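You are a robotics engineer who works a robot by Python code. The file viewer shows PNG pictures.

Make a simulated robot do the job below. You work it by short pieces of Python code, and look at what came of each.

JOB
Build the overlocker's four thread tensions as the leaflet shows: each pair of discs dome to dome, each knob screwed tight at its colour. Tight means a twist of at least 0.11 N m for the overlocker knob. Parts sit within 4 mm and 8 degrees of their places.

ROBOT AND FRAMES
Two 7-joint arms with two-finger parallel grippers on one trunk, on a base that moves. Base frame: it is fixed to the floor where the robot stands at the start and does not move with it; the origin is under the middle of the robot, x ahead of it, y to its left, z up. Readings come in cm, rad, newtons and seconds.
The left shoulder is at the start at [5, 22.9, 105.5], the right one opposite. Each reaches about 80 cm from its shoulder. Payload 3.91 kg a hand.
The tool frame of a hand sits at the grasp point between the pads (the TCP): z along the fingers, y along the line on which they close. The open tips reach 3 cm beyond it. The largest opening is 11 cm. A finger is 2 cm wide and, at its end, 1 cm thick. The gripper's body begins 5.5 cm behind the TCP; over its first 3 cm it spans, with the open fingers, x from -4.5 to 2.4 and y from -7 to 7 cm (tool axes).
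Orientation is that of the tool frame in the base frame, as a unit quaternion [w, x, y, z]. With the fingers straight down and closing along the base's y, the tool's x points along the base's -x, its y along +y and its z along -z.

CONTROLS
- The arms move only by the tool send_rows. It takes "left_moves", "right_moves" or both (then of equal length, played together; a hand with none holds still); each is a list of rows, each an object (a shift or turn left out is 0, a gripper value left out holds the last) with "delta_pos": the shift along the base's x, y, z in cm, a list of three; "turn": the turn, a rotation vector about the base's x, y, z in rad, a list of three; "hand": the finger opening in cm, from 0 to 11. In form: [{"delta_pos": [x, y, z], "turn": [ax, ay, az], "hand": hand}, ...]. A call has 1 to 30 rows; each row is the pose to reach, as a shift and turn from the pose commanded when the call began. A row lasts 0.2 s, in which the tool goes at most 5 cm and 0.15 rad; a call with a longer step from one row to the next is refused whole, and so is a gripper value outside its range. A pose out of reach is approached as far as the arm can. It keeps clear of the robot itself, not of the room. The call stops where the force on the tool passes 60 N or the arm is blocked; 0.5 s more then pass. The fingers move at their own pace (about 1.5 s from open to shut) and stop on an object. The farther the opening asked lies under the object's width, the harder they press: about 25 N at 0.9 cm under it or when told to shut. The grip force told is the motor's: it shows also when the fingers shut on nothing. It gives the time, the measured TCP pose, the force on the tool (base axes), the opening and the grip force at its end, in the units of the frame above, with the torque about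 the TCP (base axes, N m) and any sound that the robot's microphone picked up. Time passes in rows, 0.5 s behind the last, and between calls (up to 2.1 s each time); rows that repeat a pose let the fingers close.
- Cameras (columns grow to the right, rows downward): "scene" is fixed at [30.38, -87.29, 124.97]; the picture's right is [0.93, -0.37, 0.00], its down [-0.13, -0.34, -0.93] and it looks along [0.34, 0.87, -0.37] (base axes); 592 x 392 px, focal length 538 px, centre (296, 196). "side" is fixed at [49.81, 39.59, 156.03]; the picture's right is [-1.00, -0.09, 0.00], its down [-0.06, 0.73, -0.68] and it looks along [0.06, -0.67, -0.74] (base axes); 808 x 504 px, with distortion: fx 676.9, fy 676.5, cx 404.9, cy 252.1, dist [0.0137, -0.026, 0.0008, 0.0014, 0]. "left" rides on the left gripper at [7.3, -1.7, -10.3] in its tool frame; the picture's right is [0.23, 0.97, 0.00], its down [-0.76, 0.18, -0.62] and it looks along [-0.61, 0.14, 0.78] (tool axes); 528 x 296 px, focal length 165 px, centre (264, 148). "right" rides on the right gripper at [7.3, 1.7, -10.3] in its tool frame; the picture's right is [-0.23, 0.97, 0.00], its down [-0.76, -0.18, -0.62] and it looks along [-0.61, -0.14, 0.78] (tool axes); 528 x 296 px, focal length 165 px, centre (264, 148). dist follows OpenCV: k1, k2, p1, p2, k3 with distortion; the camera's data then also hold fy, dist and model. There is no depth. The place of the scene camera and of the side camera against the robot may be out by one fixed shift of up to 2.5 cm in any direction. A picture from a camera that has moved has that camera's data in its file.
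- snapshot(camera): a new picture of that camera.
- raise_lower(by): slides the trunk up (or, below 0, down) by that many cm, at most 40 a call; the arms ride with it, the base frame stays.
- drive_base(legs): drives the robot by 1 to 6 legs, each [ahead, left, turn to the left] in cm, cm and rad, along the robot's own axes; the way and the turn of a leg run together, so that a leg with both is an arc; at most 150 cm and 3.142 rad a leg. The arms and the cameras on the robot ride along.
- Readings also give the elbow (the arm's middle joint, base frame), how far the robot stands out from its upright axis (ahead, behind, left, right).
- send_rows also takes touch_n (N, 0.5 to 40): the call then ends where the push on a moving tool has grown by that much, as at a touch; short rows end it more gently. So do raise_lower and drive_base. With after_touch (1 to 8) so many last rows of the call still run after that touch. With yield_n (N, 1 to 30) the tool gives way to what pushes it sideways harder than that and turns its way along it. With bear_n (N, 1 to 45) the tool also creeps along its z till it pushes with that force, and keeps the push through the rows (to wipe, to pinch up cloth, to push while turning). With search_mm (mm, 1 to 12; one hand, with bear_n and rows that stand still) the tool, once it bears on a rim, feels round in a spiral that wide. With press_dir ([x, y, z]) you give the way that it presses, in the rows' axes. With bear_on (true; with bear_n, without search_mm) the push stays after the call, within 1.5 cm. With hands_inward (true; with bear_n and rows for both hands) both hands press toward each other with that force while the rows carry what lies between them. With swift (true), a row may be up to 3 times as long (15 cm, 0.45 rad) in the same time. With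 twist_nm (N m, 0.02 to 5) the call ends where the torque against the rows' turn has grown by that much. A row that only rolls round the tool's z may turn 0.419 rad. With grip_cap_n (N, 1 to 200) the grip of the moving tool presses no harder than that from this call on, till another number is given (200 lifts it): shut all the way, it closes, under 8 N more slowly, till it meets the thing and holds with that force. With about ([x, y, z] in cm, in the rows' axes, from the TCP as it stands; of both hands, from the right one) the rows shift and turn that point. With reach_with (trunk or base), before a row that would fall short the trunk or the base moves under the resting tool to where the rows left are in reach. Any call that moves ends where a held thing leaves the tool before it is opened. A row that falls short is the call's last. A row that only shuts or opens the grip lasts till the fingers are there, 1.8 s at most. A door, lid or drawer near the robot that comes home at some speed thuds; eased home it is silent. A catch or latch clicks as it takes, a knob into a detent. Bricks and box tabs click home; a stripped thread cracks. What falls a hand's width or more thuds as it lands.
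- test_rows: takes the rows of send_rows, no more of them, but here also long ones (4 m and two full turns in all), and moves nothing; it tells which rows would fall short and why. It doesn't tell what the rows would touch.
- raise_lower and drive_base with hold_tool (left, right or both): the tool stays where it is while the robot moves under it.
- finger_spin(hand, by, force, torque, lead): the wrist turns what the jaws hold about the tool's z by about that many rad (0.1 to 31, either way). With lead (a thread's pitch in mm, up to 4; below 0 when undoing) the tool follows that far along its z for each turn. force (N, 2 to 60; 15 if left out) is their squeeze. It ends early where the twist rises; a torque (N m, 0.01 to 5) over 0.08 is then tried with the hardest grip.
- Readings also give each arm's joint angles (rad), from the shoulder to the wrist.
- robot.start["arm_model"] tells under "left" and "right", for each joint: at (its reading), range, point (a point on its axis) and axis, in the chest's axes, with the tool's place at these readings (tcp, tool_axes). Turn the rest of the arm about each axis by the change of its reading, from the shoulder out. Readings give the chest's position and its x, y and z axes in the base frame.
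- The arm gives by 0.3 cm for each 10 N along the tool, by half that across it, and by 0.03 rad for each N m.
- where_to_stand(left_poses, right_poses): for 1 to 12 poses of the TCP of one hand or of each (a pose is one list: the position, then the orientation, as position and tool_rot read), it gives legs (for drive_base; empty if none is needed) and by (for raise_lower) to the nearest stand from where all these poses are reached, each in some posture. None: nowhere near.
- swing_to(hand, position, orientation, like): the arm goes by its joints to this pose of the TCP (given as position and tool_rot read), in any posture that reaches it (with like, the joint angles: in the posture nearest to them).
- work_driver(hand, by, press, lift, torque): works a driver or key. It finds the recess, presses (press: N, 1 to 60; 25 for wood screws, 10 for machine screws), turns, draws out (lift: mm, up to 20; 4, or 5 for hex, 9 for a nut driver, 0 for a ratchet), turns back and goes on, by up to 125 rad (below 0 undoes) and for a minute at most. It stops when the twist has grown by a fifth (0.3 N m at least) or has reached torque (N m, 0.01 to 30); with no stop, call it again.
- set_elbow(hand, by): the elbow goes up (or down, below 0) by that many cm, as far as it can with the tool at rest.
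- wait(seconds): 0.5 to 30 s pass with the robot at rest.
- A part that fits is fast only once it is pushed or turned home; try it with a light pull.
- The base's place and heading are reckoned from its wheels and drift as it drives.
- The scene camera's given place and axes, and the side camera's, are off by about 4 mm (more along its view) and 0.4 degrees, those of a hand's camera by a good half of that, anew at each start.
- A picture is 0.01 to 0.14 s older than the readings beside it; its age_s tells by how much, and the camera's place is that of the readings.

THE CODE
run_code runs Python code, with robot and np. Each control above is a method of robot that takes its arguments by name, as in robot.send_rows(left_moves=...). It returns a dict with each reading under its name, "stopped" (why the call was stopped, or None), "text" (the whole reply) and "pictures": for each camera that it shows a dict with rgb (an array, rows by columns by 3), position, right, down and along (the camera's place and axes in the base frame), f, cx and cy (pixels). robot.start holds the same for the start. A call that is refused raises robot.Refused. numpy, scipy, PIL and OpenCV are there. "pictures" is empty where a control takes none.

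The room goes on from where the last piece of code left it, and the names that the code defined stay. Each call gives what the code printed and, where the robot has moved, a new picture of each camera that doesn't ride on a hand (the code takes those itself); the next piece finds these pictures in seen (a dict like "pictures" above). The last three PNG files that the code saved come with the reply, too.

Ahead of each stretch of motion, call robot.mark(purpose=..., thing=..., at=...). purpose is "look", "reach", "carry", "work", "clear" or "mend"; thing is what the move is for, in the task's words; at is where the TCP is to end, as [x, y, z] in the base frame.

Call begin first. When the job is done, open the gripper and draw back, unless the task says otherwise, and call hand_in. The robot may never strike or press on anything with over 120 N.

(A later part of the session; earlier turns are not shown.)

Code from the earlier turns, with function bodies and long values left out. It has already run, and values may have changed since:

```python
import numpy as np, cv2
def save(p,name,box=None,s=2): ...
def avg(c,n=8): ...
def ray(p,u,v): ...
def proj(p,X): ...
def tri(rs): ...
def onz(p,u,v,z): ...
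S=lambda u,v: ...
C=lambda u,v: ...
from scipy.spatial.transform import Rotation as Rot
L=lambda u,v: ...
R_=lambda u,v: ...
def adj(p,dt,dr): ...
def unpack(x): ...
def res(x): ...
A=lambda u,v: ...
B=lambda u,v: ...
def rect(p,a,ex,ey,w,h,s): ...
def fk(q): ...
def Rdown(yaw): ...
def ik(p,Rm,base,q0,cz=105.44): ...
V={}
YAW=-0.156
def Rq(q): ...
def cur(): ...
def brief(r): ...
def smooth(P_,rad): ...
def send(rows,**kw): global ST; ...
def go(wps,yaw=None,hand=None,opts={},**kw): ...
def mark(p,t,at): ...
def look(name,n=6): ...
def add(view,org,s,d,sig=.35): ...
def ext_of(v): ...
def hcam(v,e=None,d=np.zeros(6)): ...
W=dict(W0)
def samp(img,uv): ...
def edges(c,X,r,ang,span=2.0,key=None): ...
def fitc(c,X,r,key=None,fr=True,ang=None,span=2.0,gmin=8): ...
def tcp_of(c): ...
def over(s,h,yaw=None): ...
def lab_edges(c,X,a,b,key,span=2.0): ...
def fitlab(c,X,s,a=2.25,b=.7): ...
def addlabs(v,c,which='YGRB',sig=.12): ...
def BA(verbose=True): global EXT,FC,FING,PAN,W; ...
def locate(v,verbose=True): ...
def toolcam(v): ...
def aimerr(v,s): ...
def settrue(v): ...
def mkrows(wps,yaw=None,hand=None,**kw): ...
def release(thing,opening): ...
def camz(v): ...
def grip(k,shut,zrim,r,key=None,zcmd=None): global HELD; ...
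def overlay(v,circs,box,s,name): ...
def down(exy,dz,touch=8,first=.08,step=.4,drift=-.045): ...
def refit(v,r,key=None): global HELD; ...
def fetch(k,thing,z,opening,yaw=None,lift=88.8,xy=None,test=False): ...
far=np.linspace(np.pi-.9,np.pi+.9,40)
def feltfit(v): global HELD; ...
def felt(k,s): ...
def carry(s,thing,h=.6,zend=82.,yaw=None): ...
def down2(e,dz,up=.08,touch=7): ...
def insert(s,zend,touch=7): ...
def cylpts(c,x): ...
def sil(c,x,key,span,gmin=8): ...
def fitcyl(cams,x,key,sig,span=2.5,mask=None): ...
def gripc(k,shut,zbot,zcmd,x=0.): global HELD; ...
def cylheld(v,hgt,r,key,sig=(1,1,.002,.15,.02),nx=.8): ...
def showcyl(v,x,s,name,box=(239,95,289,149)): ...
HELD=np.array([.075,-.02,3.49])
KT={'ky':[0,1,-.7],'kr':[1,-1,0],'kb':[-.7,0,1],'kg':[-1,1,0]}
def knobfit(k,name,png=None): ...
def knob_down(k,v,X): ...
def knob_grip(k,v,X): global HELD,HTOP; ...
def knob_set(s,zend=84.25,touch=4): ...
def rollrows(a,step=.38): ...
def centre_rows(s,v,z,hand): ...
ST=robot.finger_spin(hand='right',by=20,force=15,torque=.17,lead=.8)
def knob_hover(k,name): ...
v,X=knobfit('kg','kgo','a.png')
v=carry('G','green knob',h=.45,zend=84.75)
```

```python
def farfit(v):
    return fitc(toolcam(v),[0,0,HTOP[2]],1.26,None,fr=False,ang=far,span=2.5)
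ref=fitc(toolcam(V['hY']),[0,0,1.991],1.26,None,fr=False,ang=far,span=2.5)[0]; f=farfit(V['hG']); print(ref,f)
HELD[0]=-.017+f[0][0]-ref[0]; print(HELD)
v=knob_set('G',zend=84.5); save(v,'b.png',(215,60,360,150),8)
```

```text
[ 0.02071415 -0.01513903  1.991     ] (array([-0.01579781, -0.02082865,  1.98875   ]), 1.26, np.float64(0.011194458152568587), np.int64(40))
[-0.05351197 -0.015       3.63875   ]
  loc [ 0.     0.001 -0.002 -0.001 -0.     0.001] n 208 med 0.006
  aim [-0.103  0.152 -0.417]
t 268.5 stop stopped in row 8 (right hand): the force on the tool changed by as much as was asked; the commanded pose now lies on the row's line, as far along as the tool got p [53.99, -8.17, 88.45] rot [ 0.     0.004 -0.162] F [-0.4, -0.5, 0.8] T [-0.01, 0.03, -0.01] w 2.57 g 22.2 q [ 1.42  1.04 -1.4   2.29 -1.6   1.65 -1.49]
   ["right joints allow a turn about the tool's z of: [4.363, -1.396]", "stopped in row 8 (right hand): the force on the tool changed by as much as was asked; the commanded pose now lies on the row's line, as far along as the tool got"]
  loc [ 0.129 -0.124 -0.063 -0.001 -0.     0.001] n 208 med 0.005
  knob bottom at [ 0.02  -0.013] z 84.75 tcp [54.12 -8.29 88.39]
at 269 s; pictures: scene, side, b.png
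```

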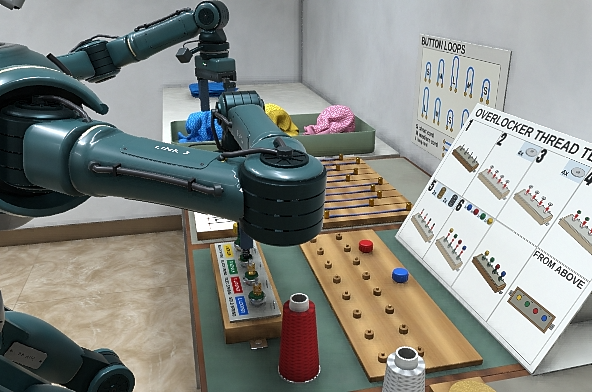

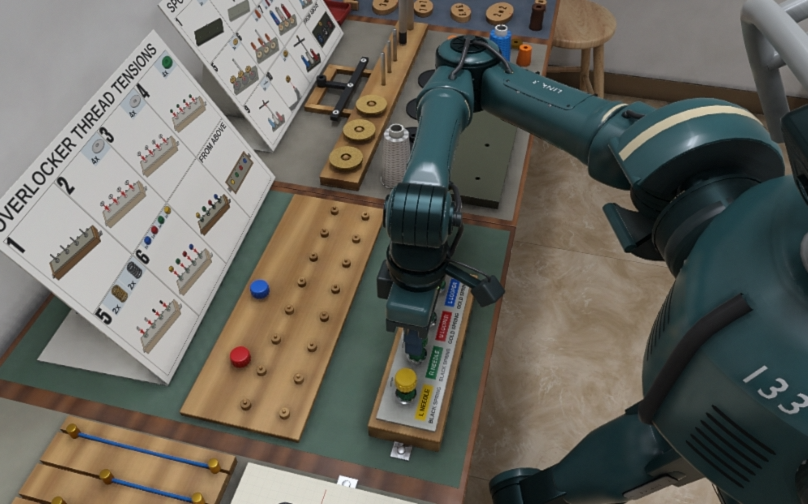

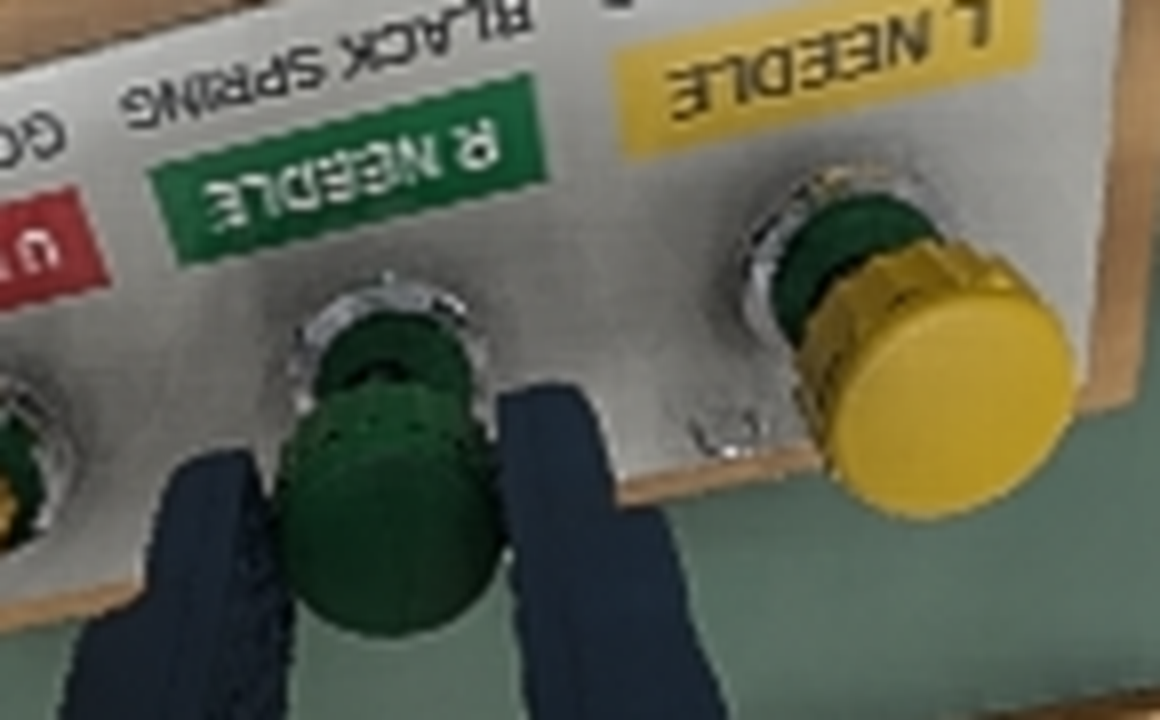

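```python
TOT=0
def q7(): return ST['right_joint angles'][6]
def stroke(a,first=False):
    global TOT
    q0=q7(); r=send(rollrows(a,.35 if first else .41),bear_n=4 if first else 3,twist_nm=.1); TOT+=q7()-q0; print('  total',round(TOT,2),'elbow',ST['right_elbow']); return r['stopped']
def back(to=-2.6,shut=2.15):
    a=to-q7(); rows=[{'hand':3.3}]+[dict(r,hand=3.3) for r in rollrows(a,.415)]
    if shut: rows.append(dict(rows[-1],hand=shut))
    send(rows); print('  elbow',ST['right_elbow'])
mark('work','green knob',v['true']-[0,0,.35])
s_=stroke(2.6-q7(),True); assert not s_
back(); v=locate(look('t5',4)); print(v['true']-W['sG']); save(v,'a.png',s=2)
s_=stroke(2.6-q7())
```

```text
t 271.6 stop None p [54.06, -8.28, 88.34] rot [2.000e-03 2.000e-03 2.041e+00] F [-2.0, -1.2, 3.3] T [-0.04, -0.03, 0.0] w 2.57 g 21.7 q [ 1.28  1.02 -1.25  2.29 -1.64  1.72  2.59]
   ["right joints allow a turn about the tool's z of: [0.349, -5.585]"]
  total 4.08 elbow [49.7, -37.84, 103.15]
t 276.0 stop None p [54.05, -8.15, 88.13] rot [-0.002  0.004  0.95 ] F [0.5, -0.3, 0.0] T [-0.03, 0.04, -0.02] w 2.63 g 12.3 q [ 1.37  1.03 -1.35  2.29 -1.61  1.68 -2.6 ]
   ["right joints allow a turn about the tool's z of: [5.585, -0.349]"]
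  elbow [49.72, -37.81, 104.34]
  loc [ 0.118 -0.11  -0.033  0.    -0.    -0.001] n 137 med 0.008
[0.03245939 0.04721568 2.74776184]
t 279.6 stop None p [54.05, -8.22, 88.09] rot [2.000e-03 2.000e-03 2.032e+00] F [-3.5, 0.3, 2.3] T [0.07, -0.01, 0.02] w 2.63 g 12.5 q [ 1.2   1.   -1.16  2.29 -1.65  1.77  2.6 ]
   ["right joints allow a turn about the tool's z of: [0.349, -5.585]"]
  total 9.27 elbow [49.5, -37.8, 101.32]
at 280 s; pictures: scene, side, a.png
```

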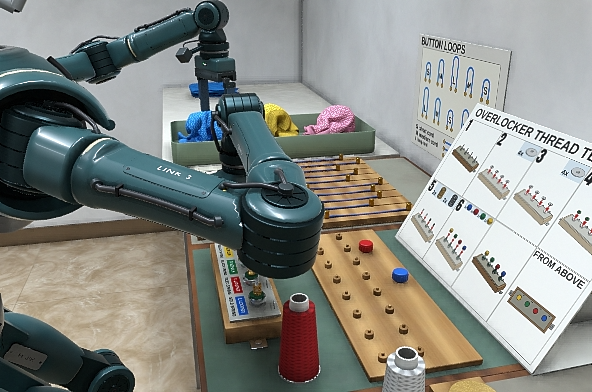

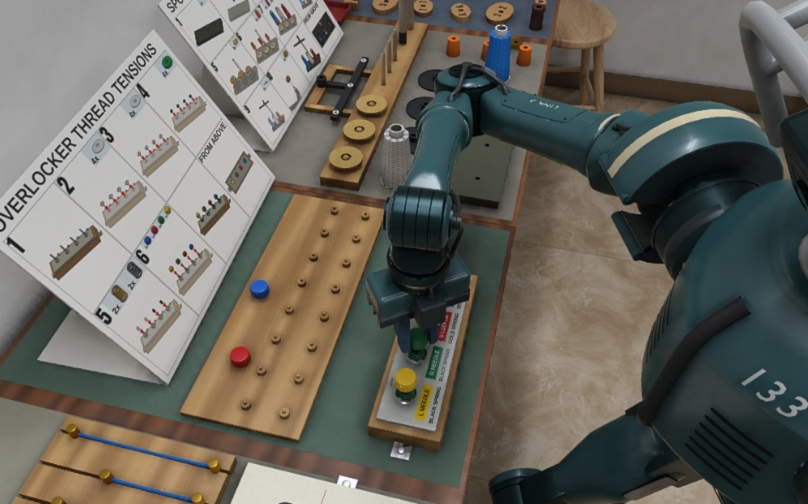

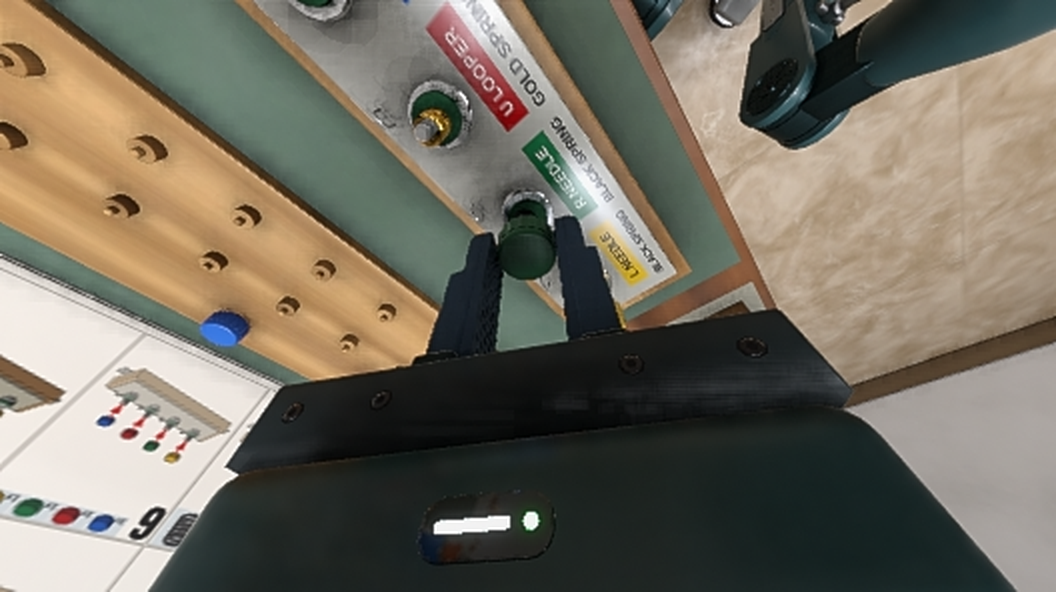

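```python
def back(to=-2.6,shut=2.15,up=.1):
    global ST
    if ST['right_elbow'][2]<102:
        send([{'hand':3.3}]); ST=robot.set_elbow(hand='right',by=float(112-ST['right_elbow'][2])); brief(ST); rows=[]
    else: rows=[{'hand':3.3}]
    a=to-q7(); rows+=[dict(r,hand=3.3) for r in rollrows(a,.415)]
    if shut: rows.append(dict(rows[-1],hand=shut))
    send(rows); print('  elbow',ST['right_elbow'])
for i in range(2):
    back(); v=locate(look('t5',3)); print((v['true']-W['sG']).round(2))
    s_=stroke(2.6-q7())
    if s_: break
```

```text
t 280.4 stop None p [54.08, -8.14, 88.09] rot [-7.000e-03  2.000e-03  2.033e+00] F [0.2, 0.4, 0.5] T [0.01, -0.01, 0.01] w 3.33 g 0.1 q [ 1.2   1.   -1.16  2.29 -1.66  1.77  2.6 ]
   ["right joints allow a turn about the tool's z of: [0.349, -5.585]"]
t 282.1 stop None p [54.03, -8.16, 88.05] rot [-0.005  0.005  2.034] F [0.6, -0.1, 0.2] T [0.04, -0.03, 0.03] w 3.33 g 0.0 q [ 1.84  1.02 -1.89  2.29 -1.52  1.42  2.6 ]
t 285.7 stop None p [54.03, -8.09, 88.11] rot [0.002 0.002 0.954] F [-3.0, 2.7, -0.1] T [0.08, 0.1, 0.0] w 2.6 g 11.9 q [ 1.79  1.03 -1.83  2.29 -1.53  1.44 -2.61]
   ["right joints allow a turn about the tool's z of: [5.585, -0.349]"]
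  elbow [49.62, -37.56, 110.73]
  loc [ 0.152 -0.146 -0.137 -0.    -0.     0.001] n 133 med 0.007
[0.05 0.07 2.62]
t 289.3 stop None p [53.97, -8.1, 87.93] rot [0.    0.005 2.027] F [-4.2, 2.0, 2.6] T [0.01, 0.2, -0.01] w 2.6 g 11.9 q [ 1.62  1.04 -1.64  2.29 -1.57  1.54  2.61]
   ["right joints allow a turn about the tool's z of: [0.349, -5.585]"]
  total 14.49 elbow [49.79, -38.02, 108.12]
t 294.1 stop None p [54.11, -8.16, 87.92] rot [0.004 0.    0.96 ] F [-1.3, 3.0, -0.4] T [0.08, 0.12, -0.03] w 2.6 g 12.5 q [ 1.48  1.04 -1.51  2.29 -1.62  1.58 -2.61]
   ["right joints allow a turn about the tool's z of: [5.585, -0.349]"]
  elbow [49.68, -38.07, 106.72]
  loc [ 0.075 -0.093 -0.121 -0.    -0.     0.001] n 134 med 0.007
[0.05 0.05 2.45]
t 297.8 stop None p [54.01, -8.19, 87.78] rot [0.005 0.    2.029] F [-3.6, 2.3, 3.8] T [0.02, 0.21, 0.0] w 2.6 g 12.0 q [ 1.27  1.03 -1.28  2.29 -1.66  1.69  2.6 ]
   ["right joints allow a turn about the tool's z of: [0.349, -5.585]"]
  total 19.7 elbow [49.52, -37.31, 103.49]
at 298 s; pictures: scene, side
```

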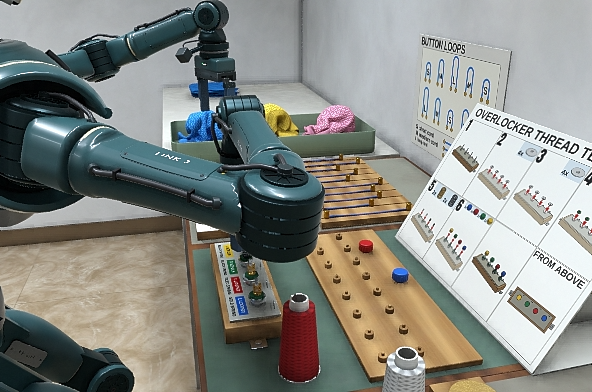

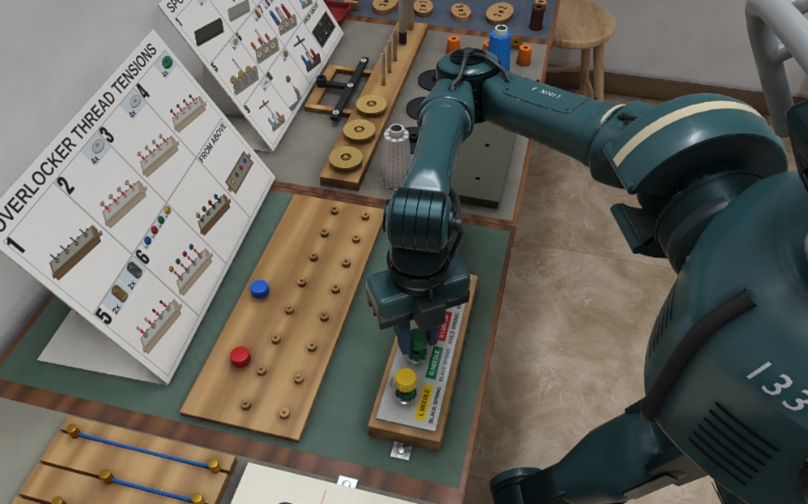

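```python
def knobz(v,s,k):
    out=[]
    for z in(86.0,86.2,86.4):
        a=fitc(v['cam'],[*W['s'+s][:2],z],1.26,KT[k],span=2.5); out.append((z,(a[0]-W['s'+s])[:2].round(2).tolist(),round(a[1],2),int(a[3])))
    print('  top',out)
def finish(s,k,lift=.2):
    global ST
    a=-2.5-q7(); F=np.array(ST['right_contact_force']); d=np.r_[np.clip(F[:2]*.015,-.1,.1),lift]
    send([{'hand':3.4,'delta_pos':[0,0,0]},{'hand':3.4,'delta_pos':[float(x) for x in d]}]+[dict(r,hand=3.4,delta_pos=[float(x) for x in d]) for r in rollrows(a,.415)])
    v=locate(look('t6',4)); print((v['true']-W['s'+s]).round(2),ST['right_elbow']); knobz(v,s,k); save(v,'b.png',(200,60,345,150),8)
    assert ST['right_elbow'][2]>100.5 or s in 'RB'
    ST=robot.finger_spin(hand='right',by=16,force=15,torque=.17,lead=.8); brief(ST); print(ST['right_elbow'])
finish('G','kg'); v=look('t7',4); save(v,'a.png',s=2.5)
```

```text
t 302.0 stop None p [53.99, -8.13, 87.94] rot [ 0.    -0.002  0.841] F [1.0, 0.6, 0.1] T [-0.04, 0.0, 0.0] w 3.38 g 0.0 q [ 1.33  1.03 -1.35  2.29 -1.66  1.66 -2.49]
   ["right joints allow a turn about the tool's z of: [5.411, -0.524]"]
  loc [ 0.2   -0.184 -0.057 -0.    -0.    -0.001] n 161 med 0.01
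[ 0.05 -0.01  2.53] [49.54, -37.68, 104.29]
  top [(86.0, [0.03, -0.04], np.float64(1.24), 22), (86.2, [-0.07, -0.11], np.float64(1.21), 22), (86.4, [-0.17, -0.18], np.float64(1.2), 22)]
t 328.1 stop the twist at the wrist rose to the torque asked for p [54.02, -8.2, 87.82] rot [-0.009 -0.002 -1.479] F [-0.3, -0.7, 0.4] T [0.01, -0.04, 0.0] w 4.05 g 0.0 q [ 1.14  1.   -1.14  2.29 -1.7   1.78 -0.18]
   ['fingers rolled: 5.463', 'strokes: 4', 'stopped: the twist at the wrist rose to the torque asked for']
[49.46, -37.48, 101.2]
at 328 s; pictures: scene, side, b.png, a.png
```

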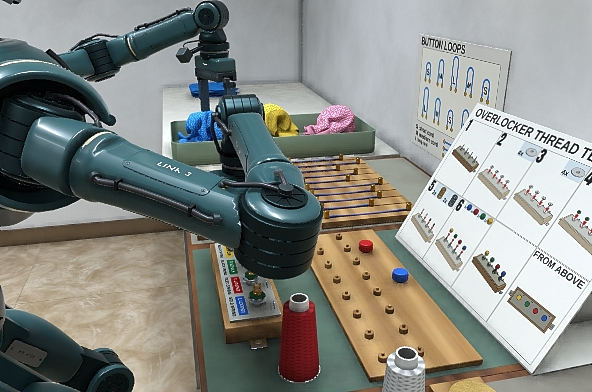

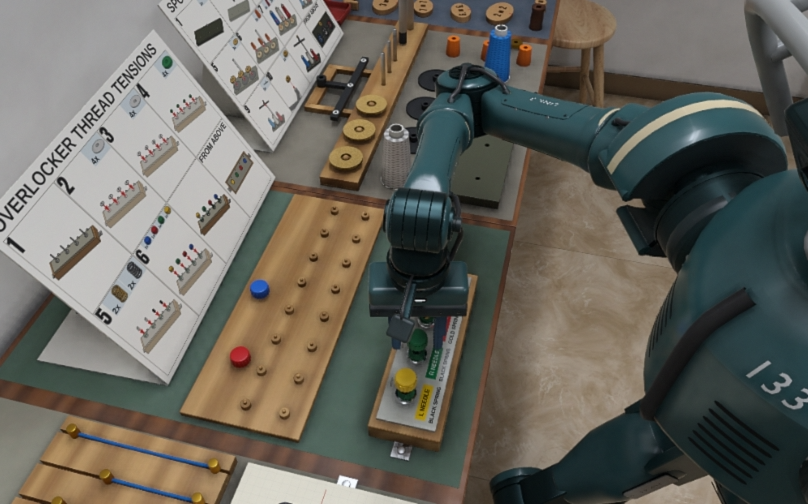

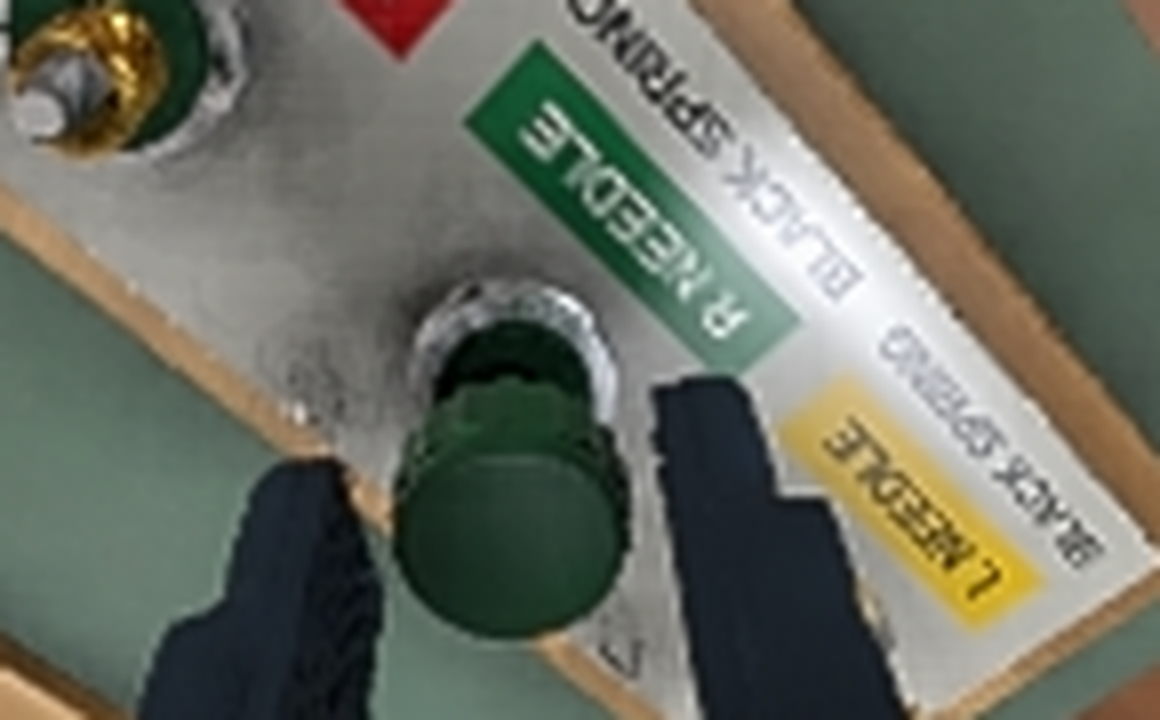

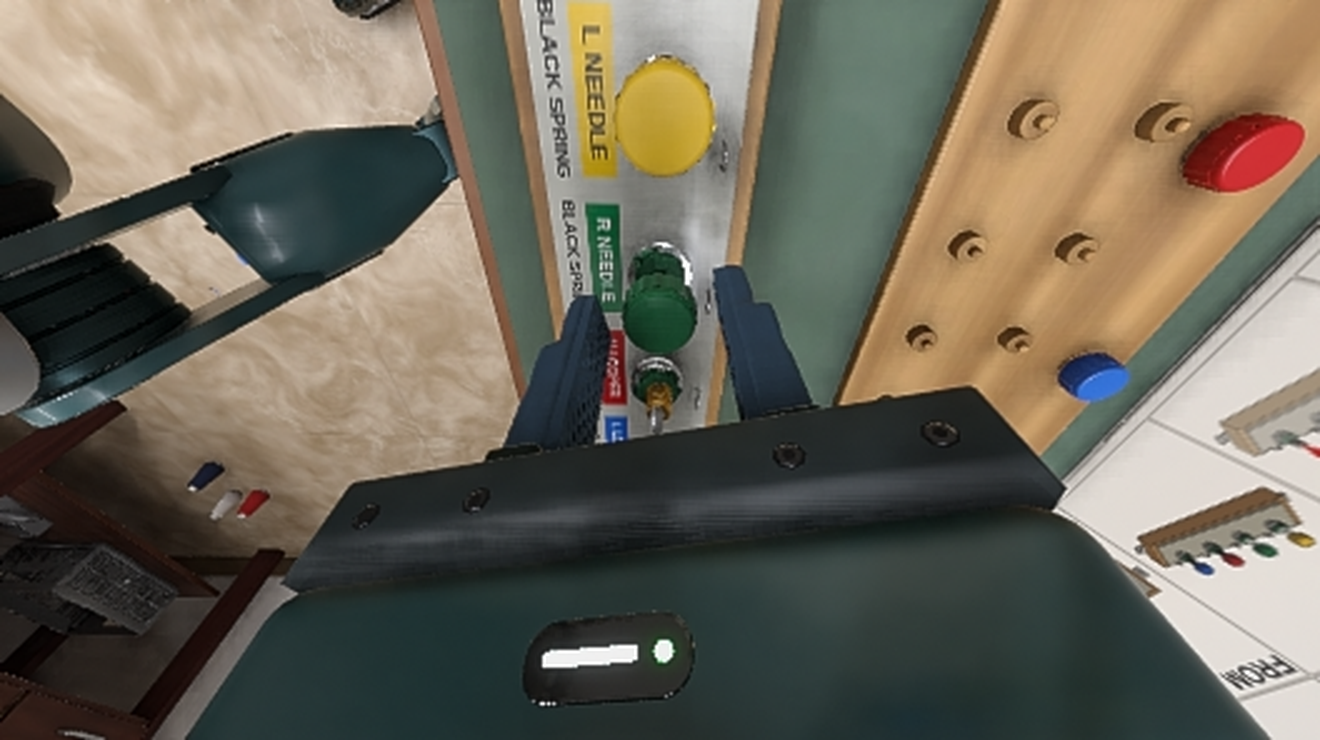

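```python
mark('reach','red knob',[*W['kr'][:2],82.45])
ST=robot.set_elbow(hand='right',by=11); brief(ST)
knob_hover('kr','red knob'); v,X=knobfit('kr','krh','b.png')
save(avg('scene',4),'a.png',(215,215,285,320),11)
```

```text
t 329.4 stop None p [54.02, -8.2, 87.83] rot [-0.007 -0.004 -1.479] F [-0.4, -0.4, -0.4] T [0.02, 0.02, -0.01] w 4.05 g 0.1 q [ 1.41  1.04 -1.43  2.29 -1.62  1.64 -0.17]
16 1.3228513982128662 every row is in reach
t 333.1 stop None p [77.48, -7.41, 84.5] rot [-0.004  0.    -0.158] F [-0.1, 0.0, 0.3] T [-0.02, -0.01, -0.01] w 3.76 g 0.1 q [ 1.41  0.66 -1.43  1.24 -1.7   1.57 -2.16]
   ["right joints allow a turn about the tool's z of: [5.236, -0.698]"]
[55.69, -27.8, 104.15]
  knob [77.44 -7.4  80.5 ] 1.25 0.02 68 tool [0.043 0.019 4.025] z 84.52
at 333 s; pictures: scene, side, b.png, a.png
```

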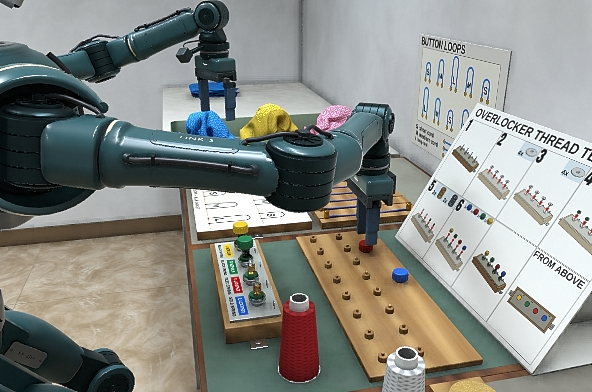

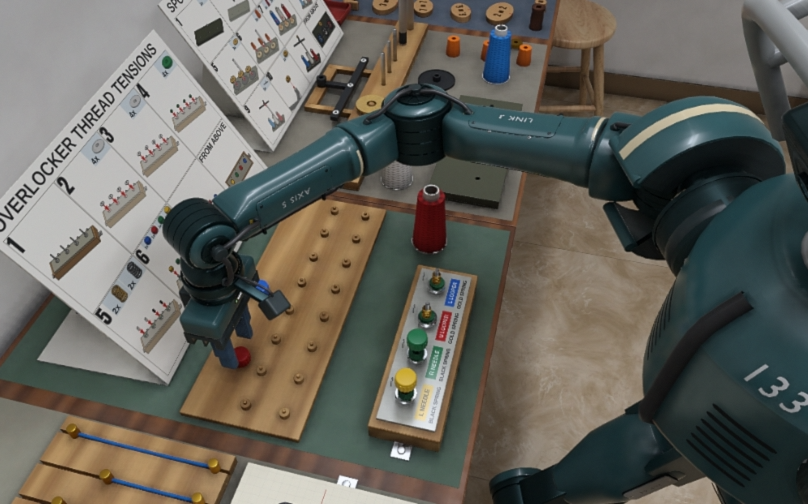

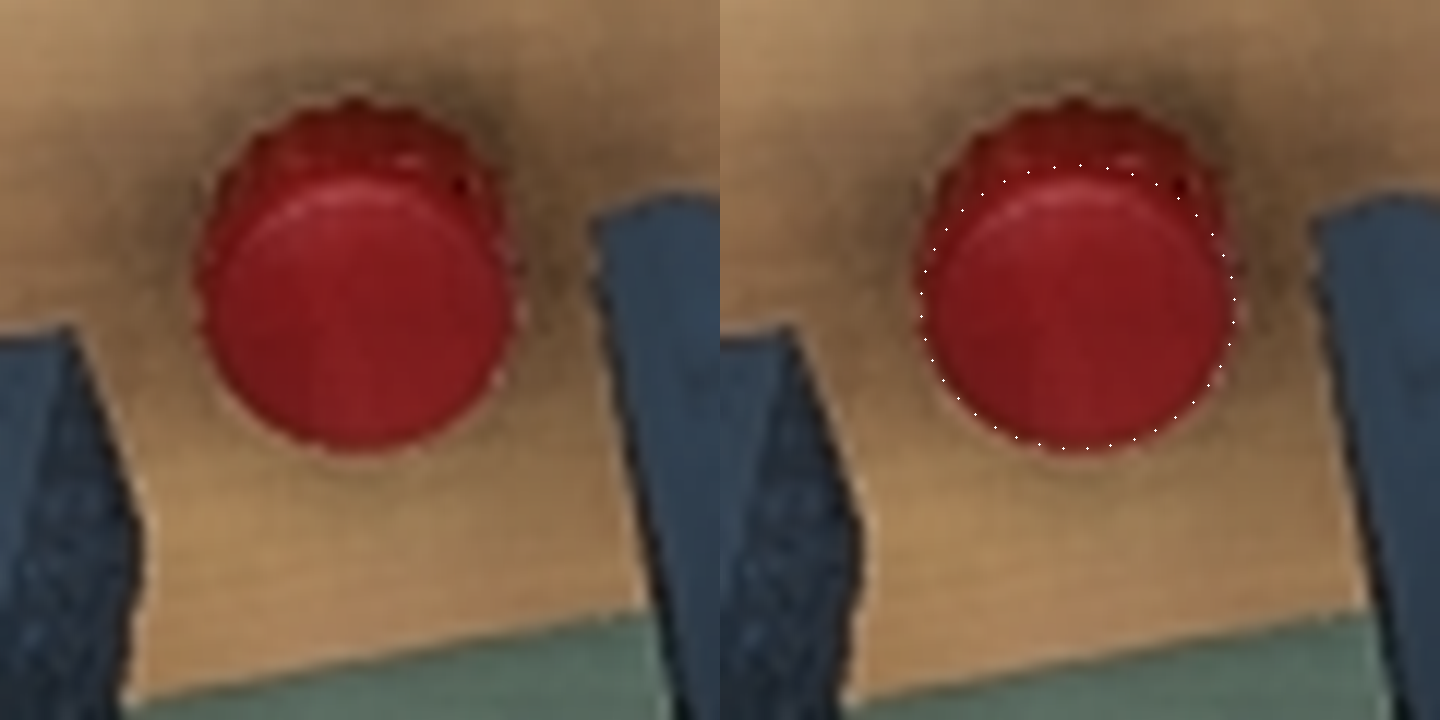

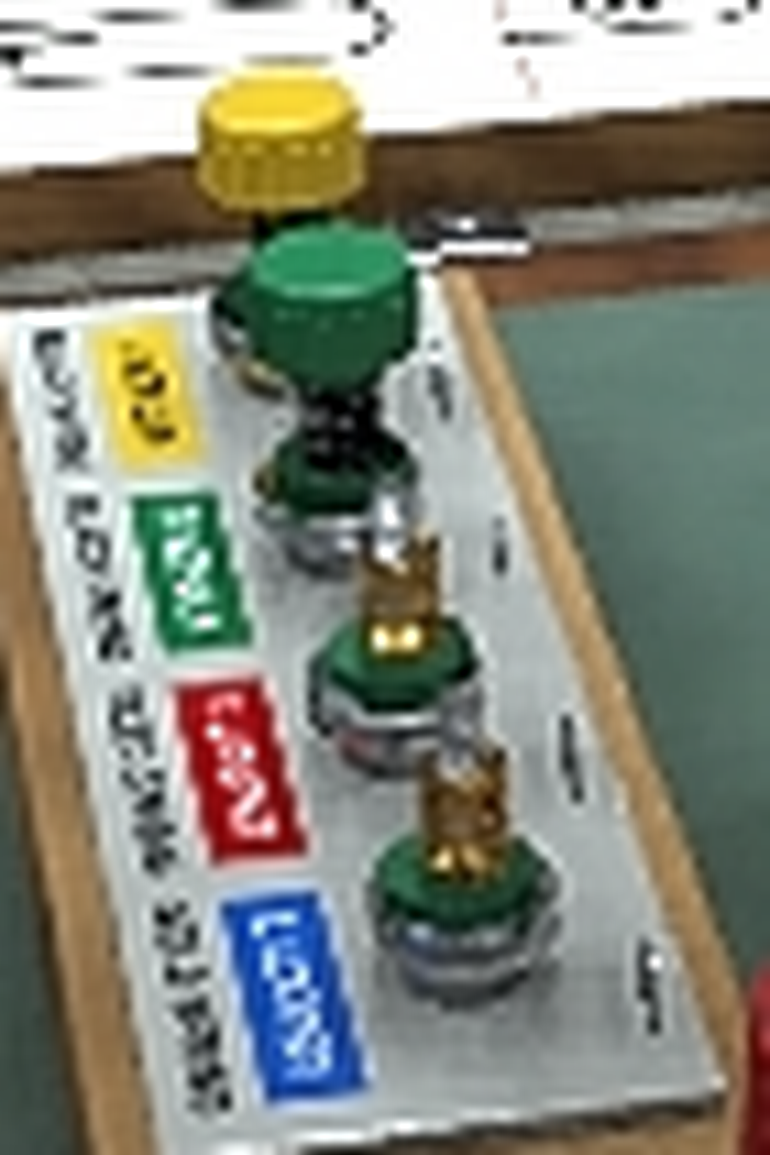

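```python
def knob_down(k,v,X):
    d=np.r_[X[:2]-v['tcp'][:2]+[.06,0],82.5-v['tcp'][2]]
    send([{'delta_pos':[float(d[0]),float(d[1]),float(d[2]*f)]} for f in(.2,.55,.87,1)])
knob_down('kr',v,X); v,X=knobfit('kr','kro','a.png')
knob_grip('kr',v,X)
v=carry('R','red knob',h=.45,zend=84.75); f=farfit(v); print(f); HELD[0]=-.017+f[0][0]-ref[0]; print(HELD,aimerr(v,'R'),ST['right_elbow'])
overlay(v,[(toolcam(v),f[0],1.26,(255,255,255)),(v['cam'],W['sR'],.25,(0,255,255))],(234,90,294,150),12,'b.png')
```

```text
t 334.1 stop None p [77.61, -7.49, 82.65] rot [-0.004  0.    -0.16 ] F [0.2, -0.8, -0.1] T [0.02, -0.02, 0.04] w 3.76 g 0.1 q [ 1.38  0.66 -1.44  1.23 -1.72  1.54 -2.17]
   ["right joints allow a turn about the tool's z of: [5.236, -0.698]"]
  knob [77.51 -7.47 80.5 ] 1.26 0.02 64 tool [0.1   0.014 2.18 ] z 82.68
t 334.8 stop None p [77.37, -7.19, 82.6] rot [-0.004  0.    -0.16 ] F [0.2, 0.4, 0.2] T [-0.01, 0.01, 0.01] w 2.61 g 23.3 q [ 1.38  0.66 -1.44  1.24 -1.72  1.53 -2.16]
   ["right joints allow a turn about the tool's z of: [5.236, -0.698]"]
  top in tool [-0.023 -0.013  2.06 ] 1.26 0.018 68
t 337.7 stop None p [53.14, -14.38, 89.45] rot [-0.002  0.002 -0.16 ] F [0.2, 0.2, -0.1] T [-0.02, 0.02, -0.03] w 2.61 g 23.1 q [ 1.4   1.29 -1.35  2.37 -1.57  1.64 -1.66]
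   ["right joints allow a turn about the tool's z of: [4.538, -1.222]"]
  loc [ 0.151  0.011  0.05  -0.    -0.     0.001] n 208 med 0.004
(array([-0.03687577, -0.03246072,  2.06      ]), 1.26, np.float64(0.010866529194708097), np.int64(40))
[-0.07458993 -0.015       3.71      ] [-0.14287603  0.17145192 -0.44040767] [44.19, -43.16, 106.28]
at 338 s; pictures: scene, side, a.png, b.png
```

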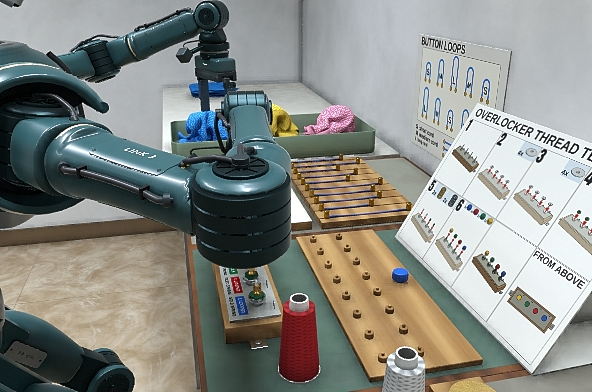

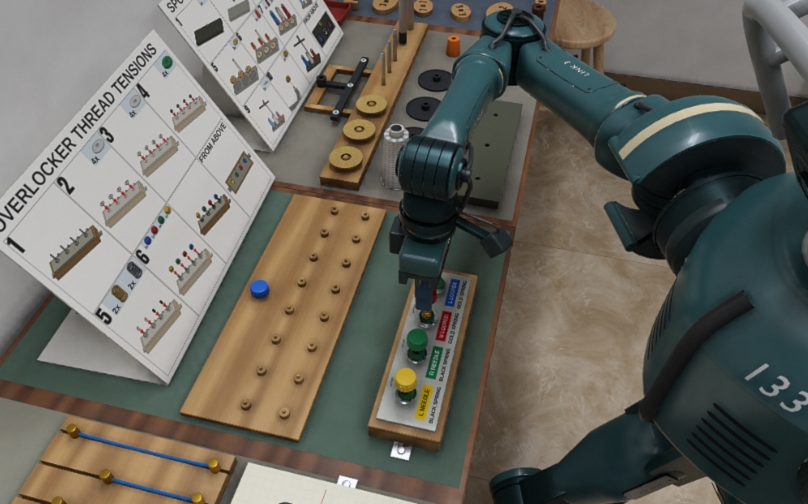

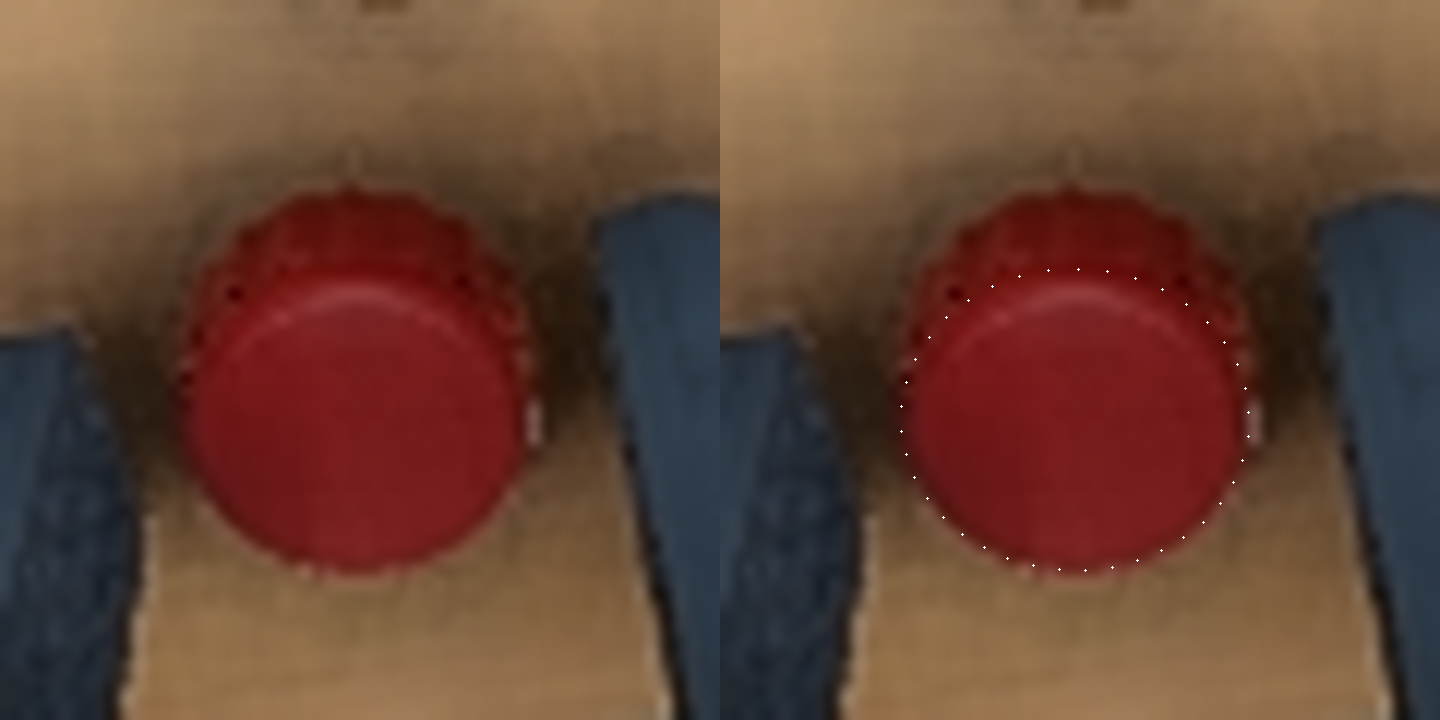

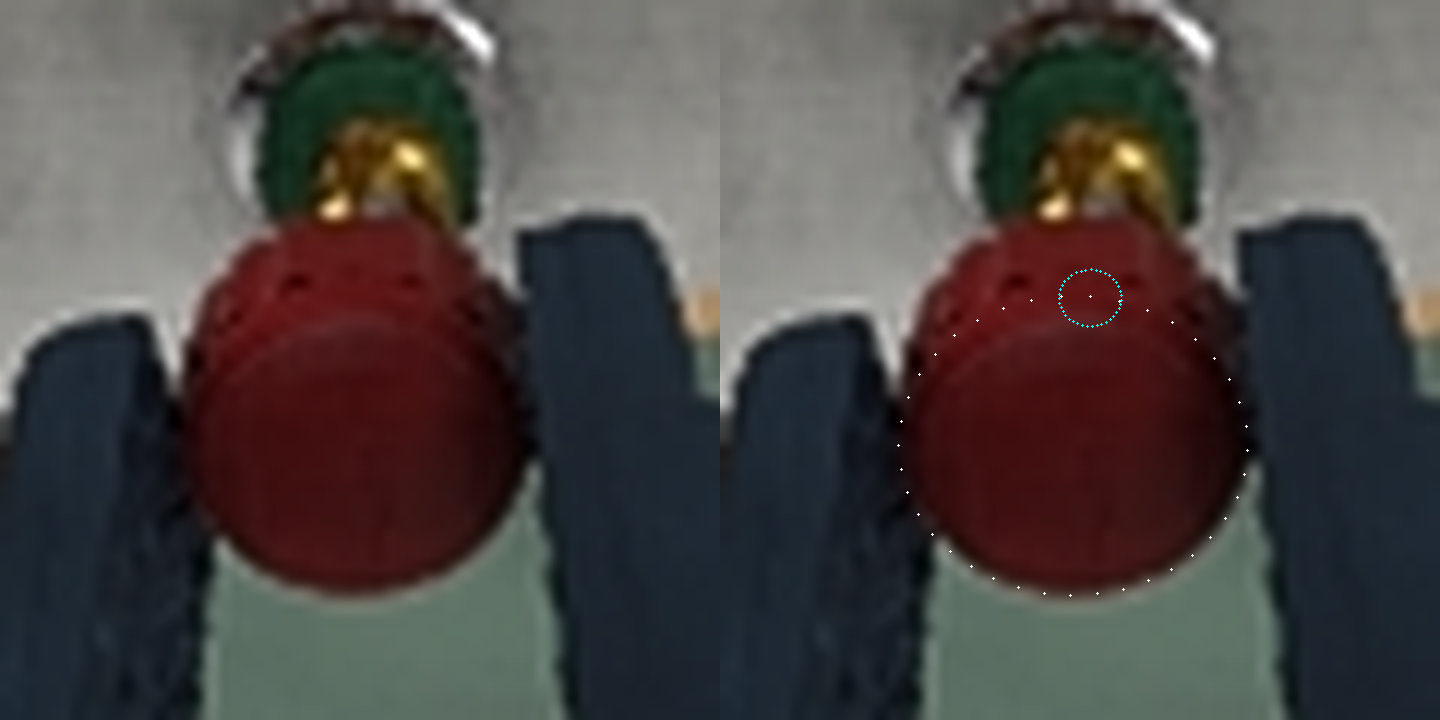

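```python
HELD[0]=-.04
v=knob_set('R',zend=84.5); save(v,'b.png',(215,60,360,150),8)
h=(v['true']+v['Rt']@HELD); assert 84.6<h[2]<84.9
def back(to=-2.6,shut=2.15,zmin=99):
    global ST
    F=np.array(ST['right_contact_force']); d=[float(x) for x in np.r_[np.clip(F[:2]*.015,-.1,.1),.1]]
    if ST['right_elbow'][2]<zmin:
        send([{'hand':3.3}]); ST=robot.set_elbow(hand='right',by=float(110-ST['right_elbow'][2])); brief(ST); rows=[]
    else: rows=[{'hand':3.3}]
    rows+=[{'hand':3.3,'delta_pos':d}]+[dict(r,hand=3.3,delta_pos=d) for r in rollrows(to-q7(),.415)]
    rows.append(dict(rows[-1],hand=shut)); send(rows); print('  elbow',ST['right_elbow'])
TOT=0; mark('work','red knob',v['true']-[0,0,.35])
s_=stroke(2.6-q7(),True); assert not s_
back(); v=locate(look('t5',3)); print((v['true']-W['sR']).round(2))
s_=stroke(2.6-q7())
```

```text
loc [ 0.001  0.001  0.003 -0.    -0.     0.001] n 208 med 0.005
  aim [-0.109  0.165 -0.443]
t 339.8 stop stopped in row 8 (right hand): the force on the tool changed by as much as was asked; the commanded pose now lies on the row's line, as far along as the tool got p [53.1, -14.13, 88.48] rot [-0.002  0.    -0.16 ] F [1.0, 0.1, 0.2] T [0.02, -0.03, -0.01] w 2.61 g 23.8 q [ 1.37  1.28 -1.37  2.37 -1.6   1.62 -1.65]
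   ["right joints allow a turn about the tool's z of: [4.538, -1.222]", "stopped in row 8 (right hand): the force on the tool changed by as much as was asked; the commanded pose now lies on the row's line, as far along as the tool got"]
  loc [ 0.063 -0.072 -0.074 -0.001 -0.     0.001] n 208 med 0.005
  knob bottom at [-0.011 -0.002] z 84.7 tcp [ 53.16 -14.2   88.41]
t 343.1 stop None p [53.05, -14.1, 88.38] rot [-0.002 -0.002  1.877] F [-0.2, -0.3, 2.4] T [-0.01, 0.03, -0.02] w 2.61 g 23.7 q [ 1.21  1.27 -1.2   2.38 -1.62  1.67  2.6 ]
   ["right joints allow a turn about the tool's z of: [0.349, -5.585]"]
  total 4.25 elbow [44.01, -42.72, 104.81]
t 347.5 stop None p [53.14, -14.18, 88.43] rot [-0.002  0.     0.797] F [0.0, 0.3, 0.9] T [-0.02, 0.0, -0.02] w 2.57 g 11.9 q [ 1.22  1.27 -1.22  2.37 -1.63  1.66 -2.6 ]
   ["right joints allow a turn about the tool's z of: [5.585, -0.349]"]
  elbow [43.98, -42.48, 104.81]
  loc [ 0.078 -0.034 -0.163  0.    -0.    -0.001] n 207 med 0.007
[0.01 0.02 2.92]
t 351.1 stop None p [53.02, -14.17, 88.37] rot [0.002 0.002 1.87 ] F [-2.4, -0.3, 2.6] T [0.01, -0.03, 0.02] w 2.57 g 12.6 q [ 1.03  1.24 -1.02  2.37 -1.66  1.72  2.6 ]
   ["right joints allow a turn about the tool's z of: [0.349, -5.585]"]
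  total 9.45 elbow [43.92, -42.42, 103.25]
at 351 s; pictures: scene, side, b.png
```

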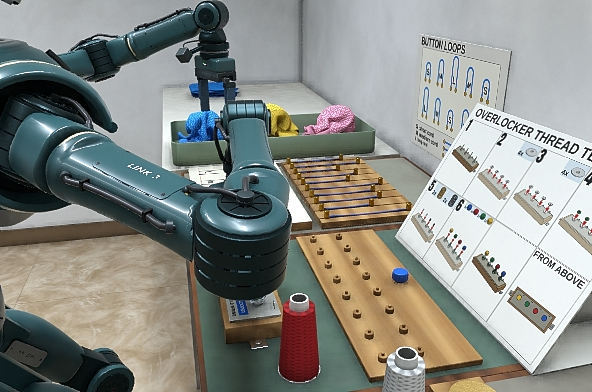

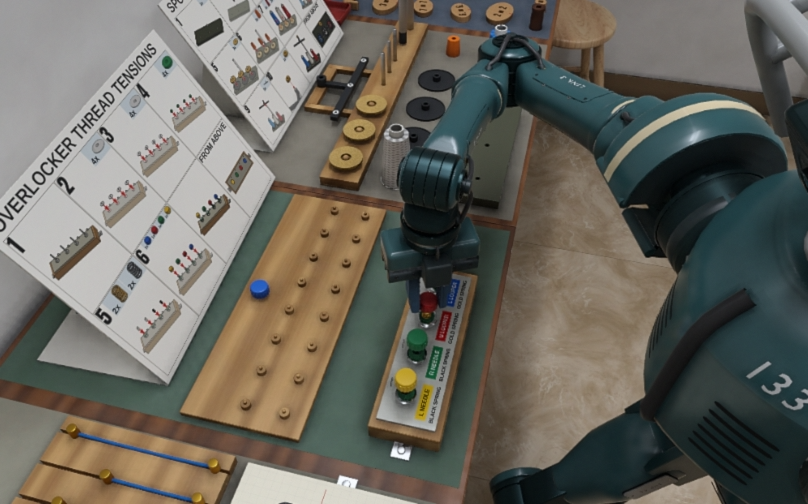

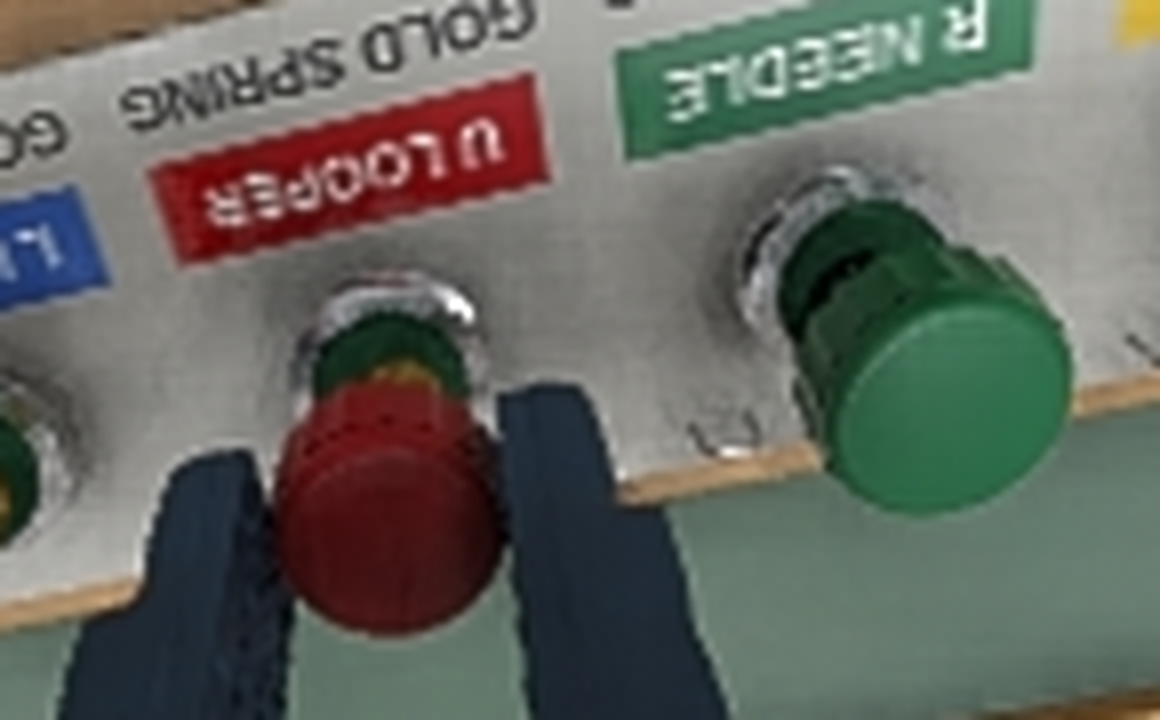

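```python
for i in range(2):
    back(); v=locate(look('t5',3)); print((v['true']-W['sR']).round(2))
    s_=stroke(2.6-q7())
    if s_: break
assert not s_ and ST['right_elbow'][2]>98.5
finish('R','kr',lift=.05); v=look('t7',4); save(v,'a.png',s=2.5)
```

```text
t 355.6 stop None p [53.05, -14.1, 88.29] rot [-0.006  0.002  0.789] F [2.5, -2.0, 1.0] T [-0.09, 0.03, -0.01] w 2.57 g 12.8 q [ 1.04  1.24 -1.03  2.38 -1.67  1.72 -2.6 ]
   ["right joints allow a turn about the tool's z of: [5.585, -0.349]"]
  elbow [44.14, -42.58, 103.47]
  loc [ 0.131 -0.131 -0.043 -0.    -0.    -0.   ] n 208 med 0.009
[-0.03  0.    2.9 ]
t 359.2 stop None p [53.1, -14.17, 88.21] rot [-0.007 -0.002  1.875] F [2.8, -1.5, 3.4] T [-0.03, 0.03, 0.03] w 2.57 g 12.4 q [ 0.86  1.2  -0.84  2.38 -1.7   1.78  2.59]
   ["right joints allow a turn about the tool's z of: [0.349, -5.585]"]
  total 14.64 elbow [43.82, -42.13, 100.71]
t 364.2 stop None p [53.06, -14.22, 88.08] rot [0.002 0.002 0.778] F [-0.9, 0.1, -0.6] T [0.01, 0.02, 0.05] w 2.62 g 12.2 q [ 0.95  1.23 -0.94  2.37 -1.68  1.74 -2.6 ]
   ["right joints allow a turn about the tool's z of: [5.585, -0.349]"]
  elbow [43.94, -42.65, 102.24]
  loc [ 0.124 -0.037 -0.005  0.001 -0.    -0.001] n 208 med 0.007
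[-0.03 -0.02  2.73]
t 367.9 stop None p [53.11, -14.13, 87.99] rot [-0.002  0.002  1.862] F [-0.1, -0.6, 3.8] T [-0.02, 0.06, -0.02] w 2.61 g 12.3 q [ 0.78  1.17 -0.74  2.37 -1.72  1.82  2.59]
   ["right joints allow a turn about the tool's z of: [0.349, -5.585]"]
  total 19.83 elbow [43.7, -41.59, 99.76]
t 371.8 stop None p [52.93, -14.26, 87.92] rot [ 0.002 -0.004  0.671] F [0.2, -0.4, -0.1] T [0.03, -0.02, -0.01] w 3.42 g 0.0 q [ 0.91  1.22 -0.9   2.38 -1.69  1.75 -2.49]
   ["right joints allow a turn about the tool's z of: [5.411, -0.524]"]
  loc [ 0.127 -0.019 -0.01  -0.    -0.     0.003] n 208 med 0.006
[-0.15 -0.05  2.56] [43.73, -42.41, 101.86]
  top [(86.0, [0.02, 0.01], np.float64(1.23), 55), (86.2, [-0.1, -0.04], np.float64(1.21), 55), (86.4, [-0.22, -0.1], np.float64(1.19), 55)]
t 398.9 stop the twist at the wrist rose to the torque asked for p [53.12, -14.19, 87.84] rot [-0.002  0.002 -1.807] F [-0.1, -0.3, 0.4] T [0.0, 0.0, 0.0] w 4.06 g 0.1 q [ 0.8   1.18 -0.77  2.37 -1.71  1.81 -0.03]
   ['fingers rolled: 5.568', 'strokes: 4', 'stopped: the twist at the wrist rose to the torque asked for']
[43.98, -41.84, 99.98]
at 399 s; pictures: scene, side, b.png, a.png
```

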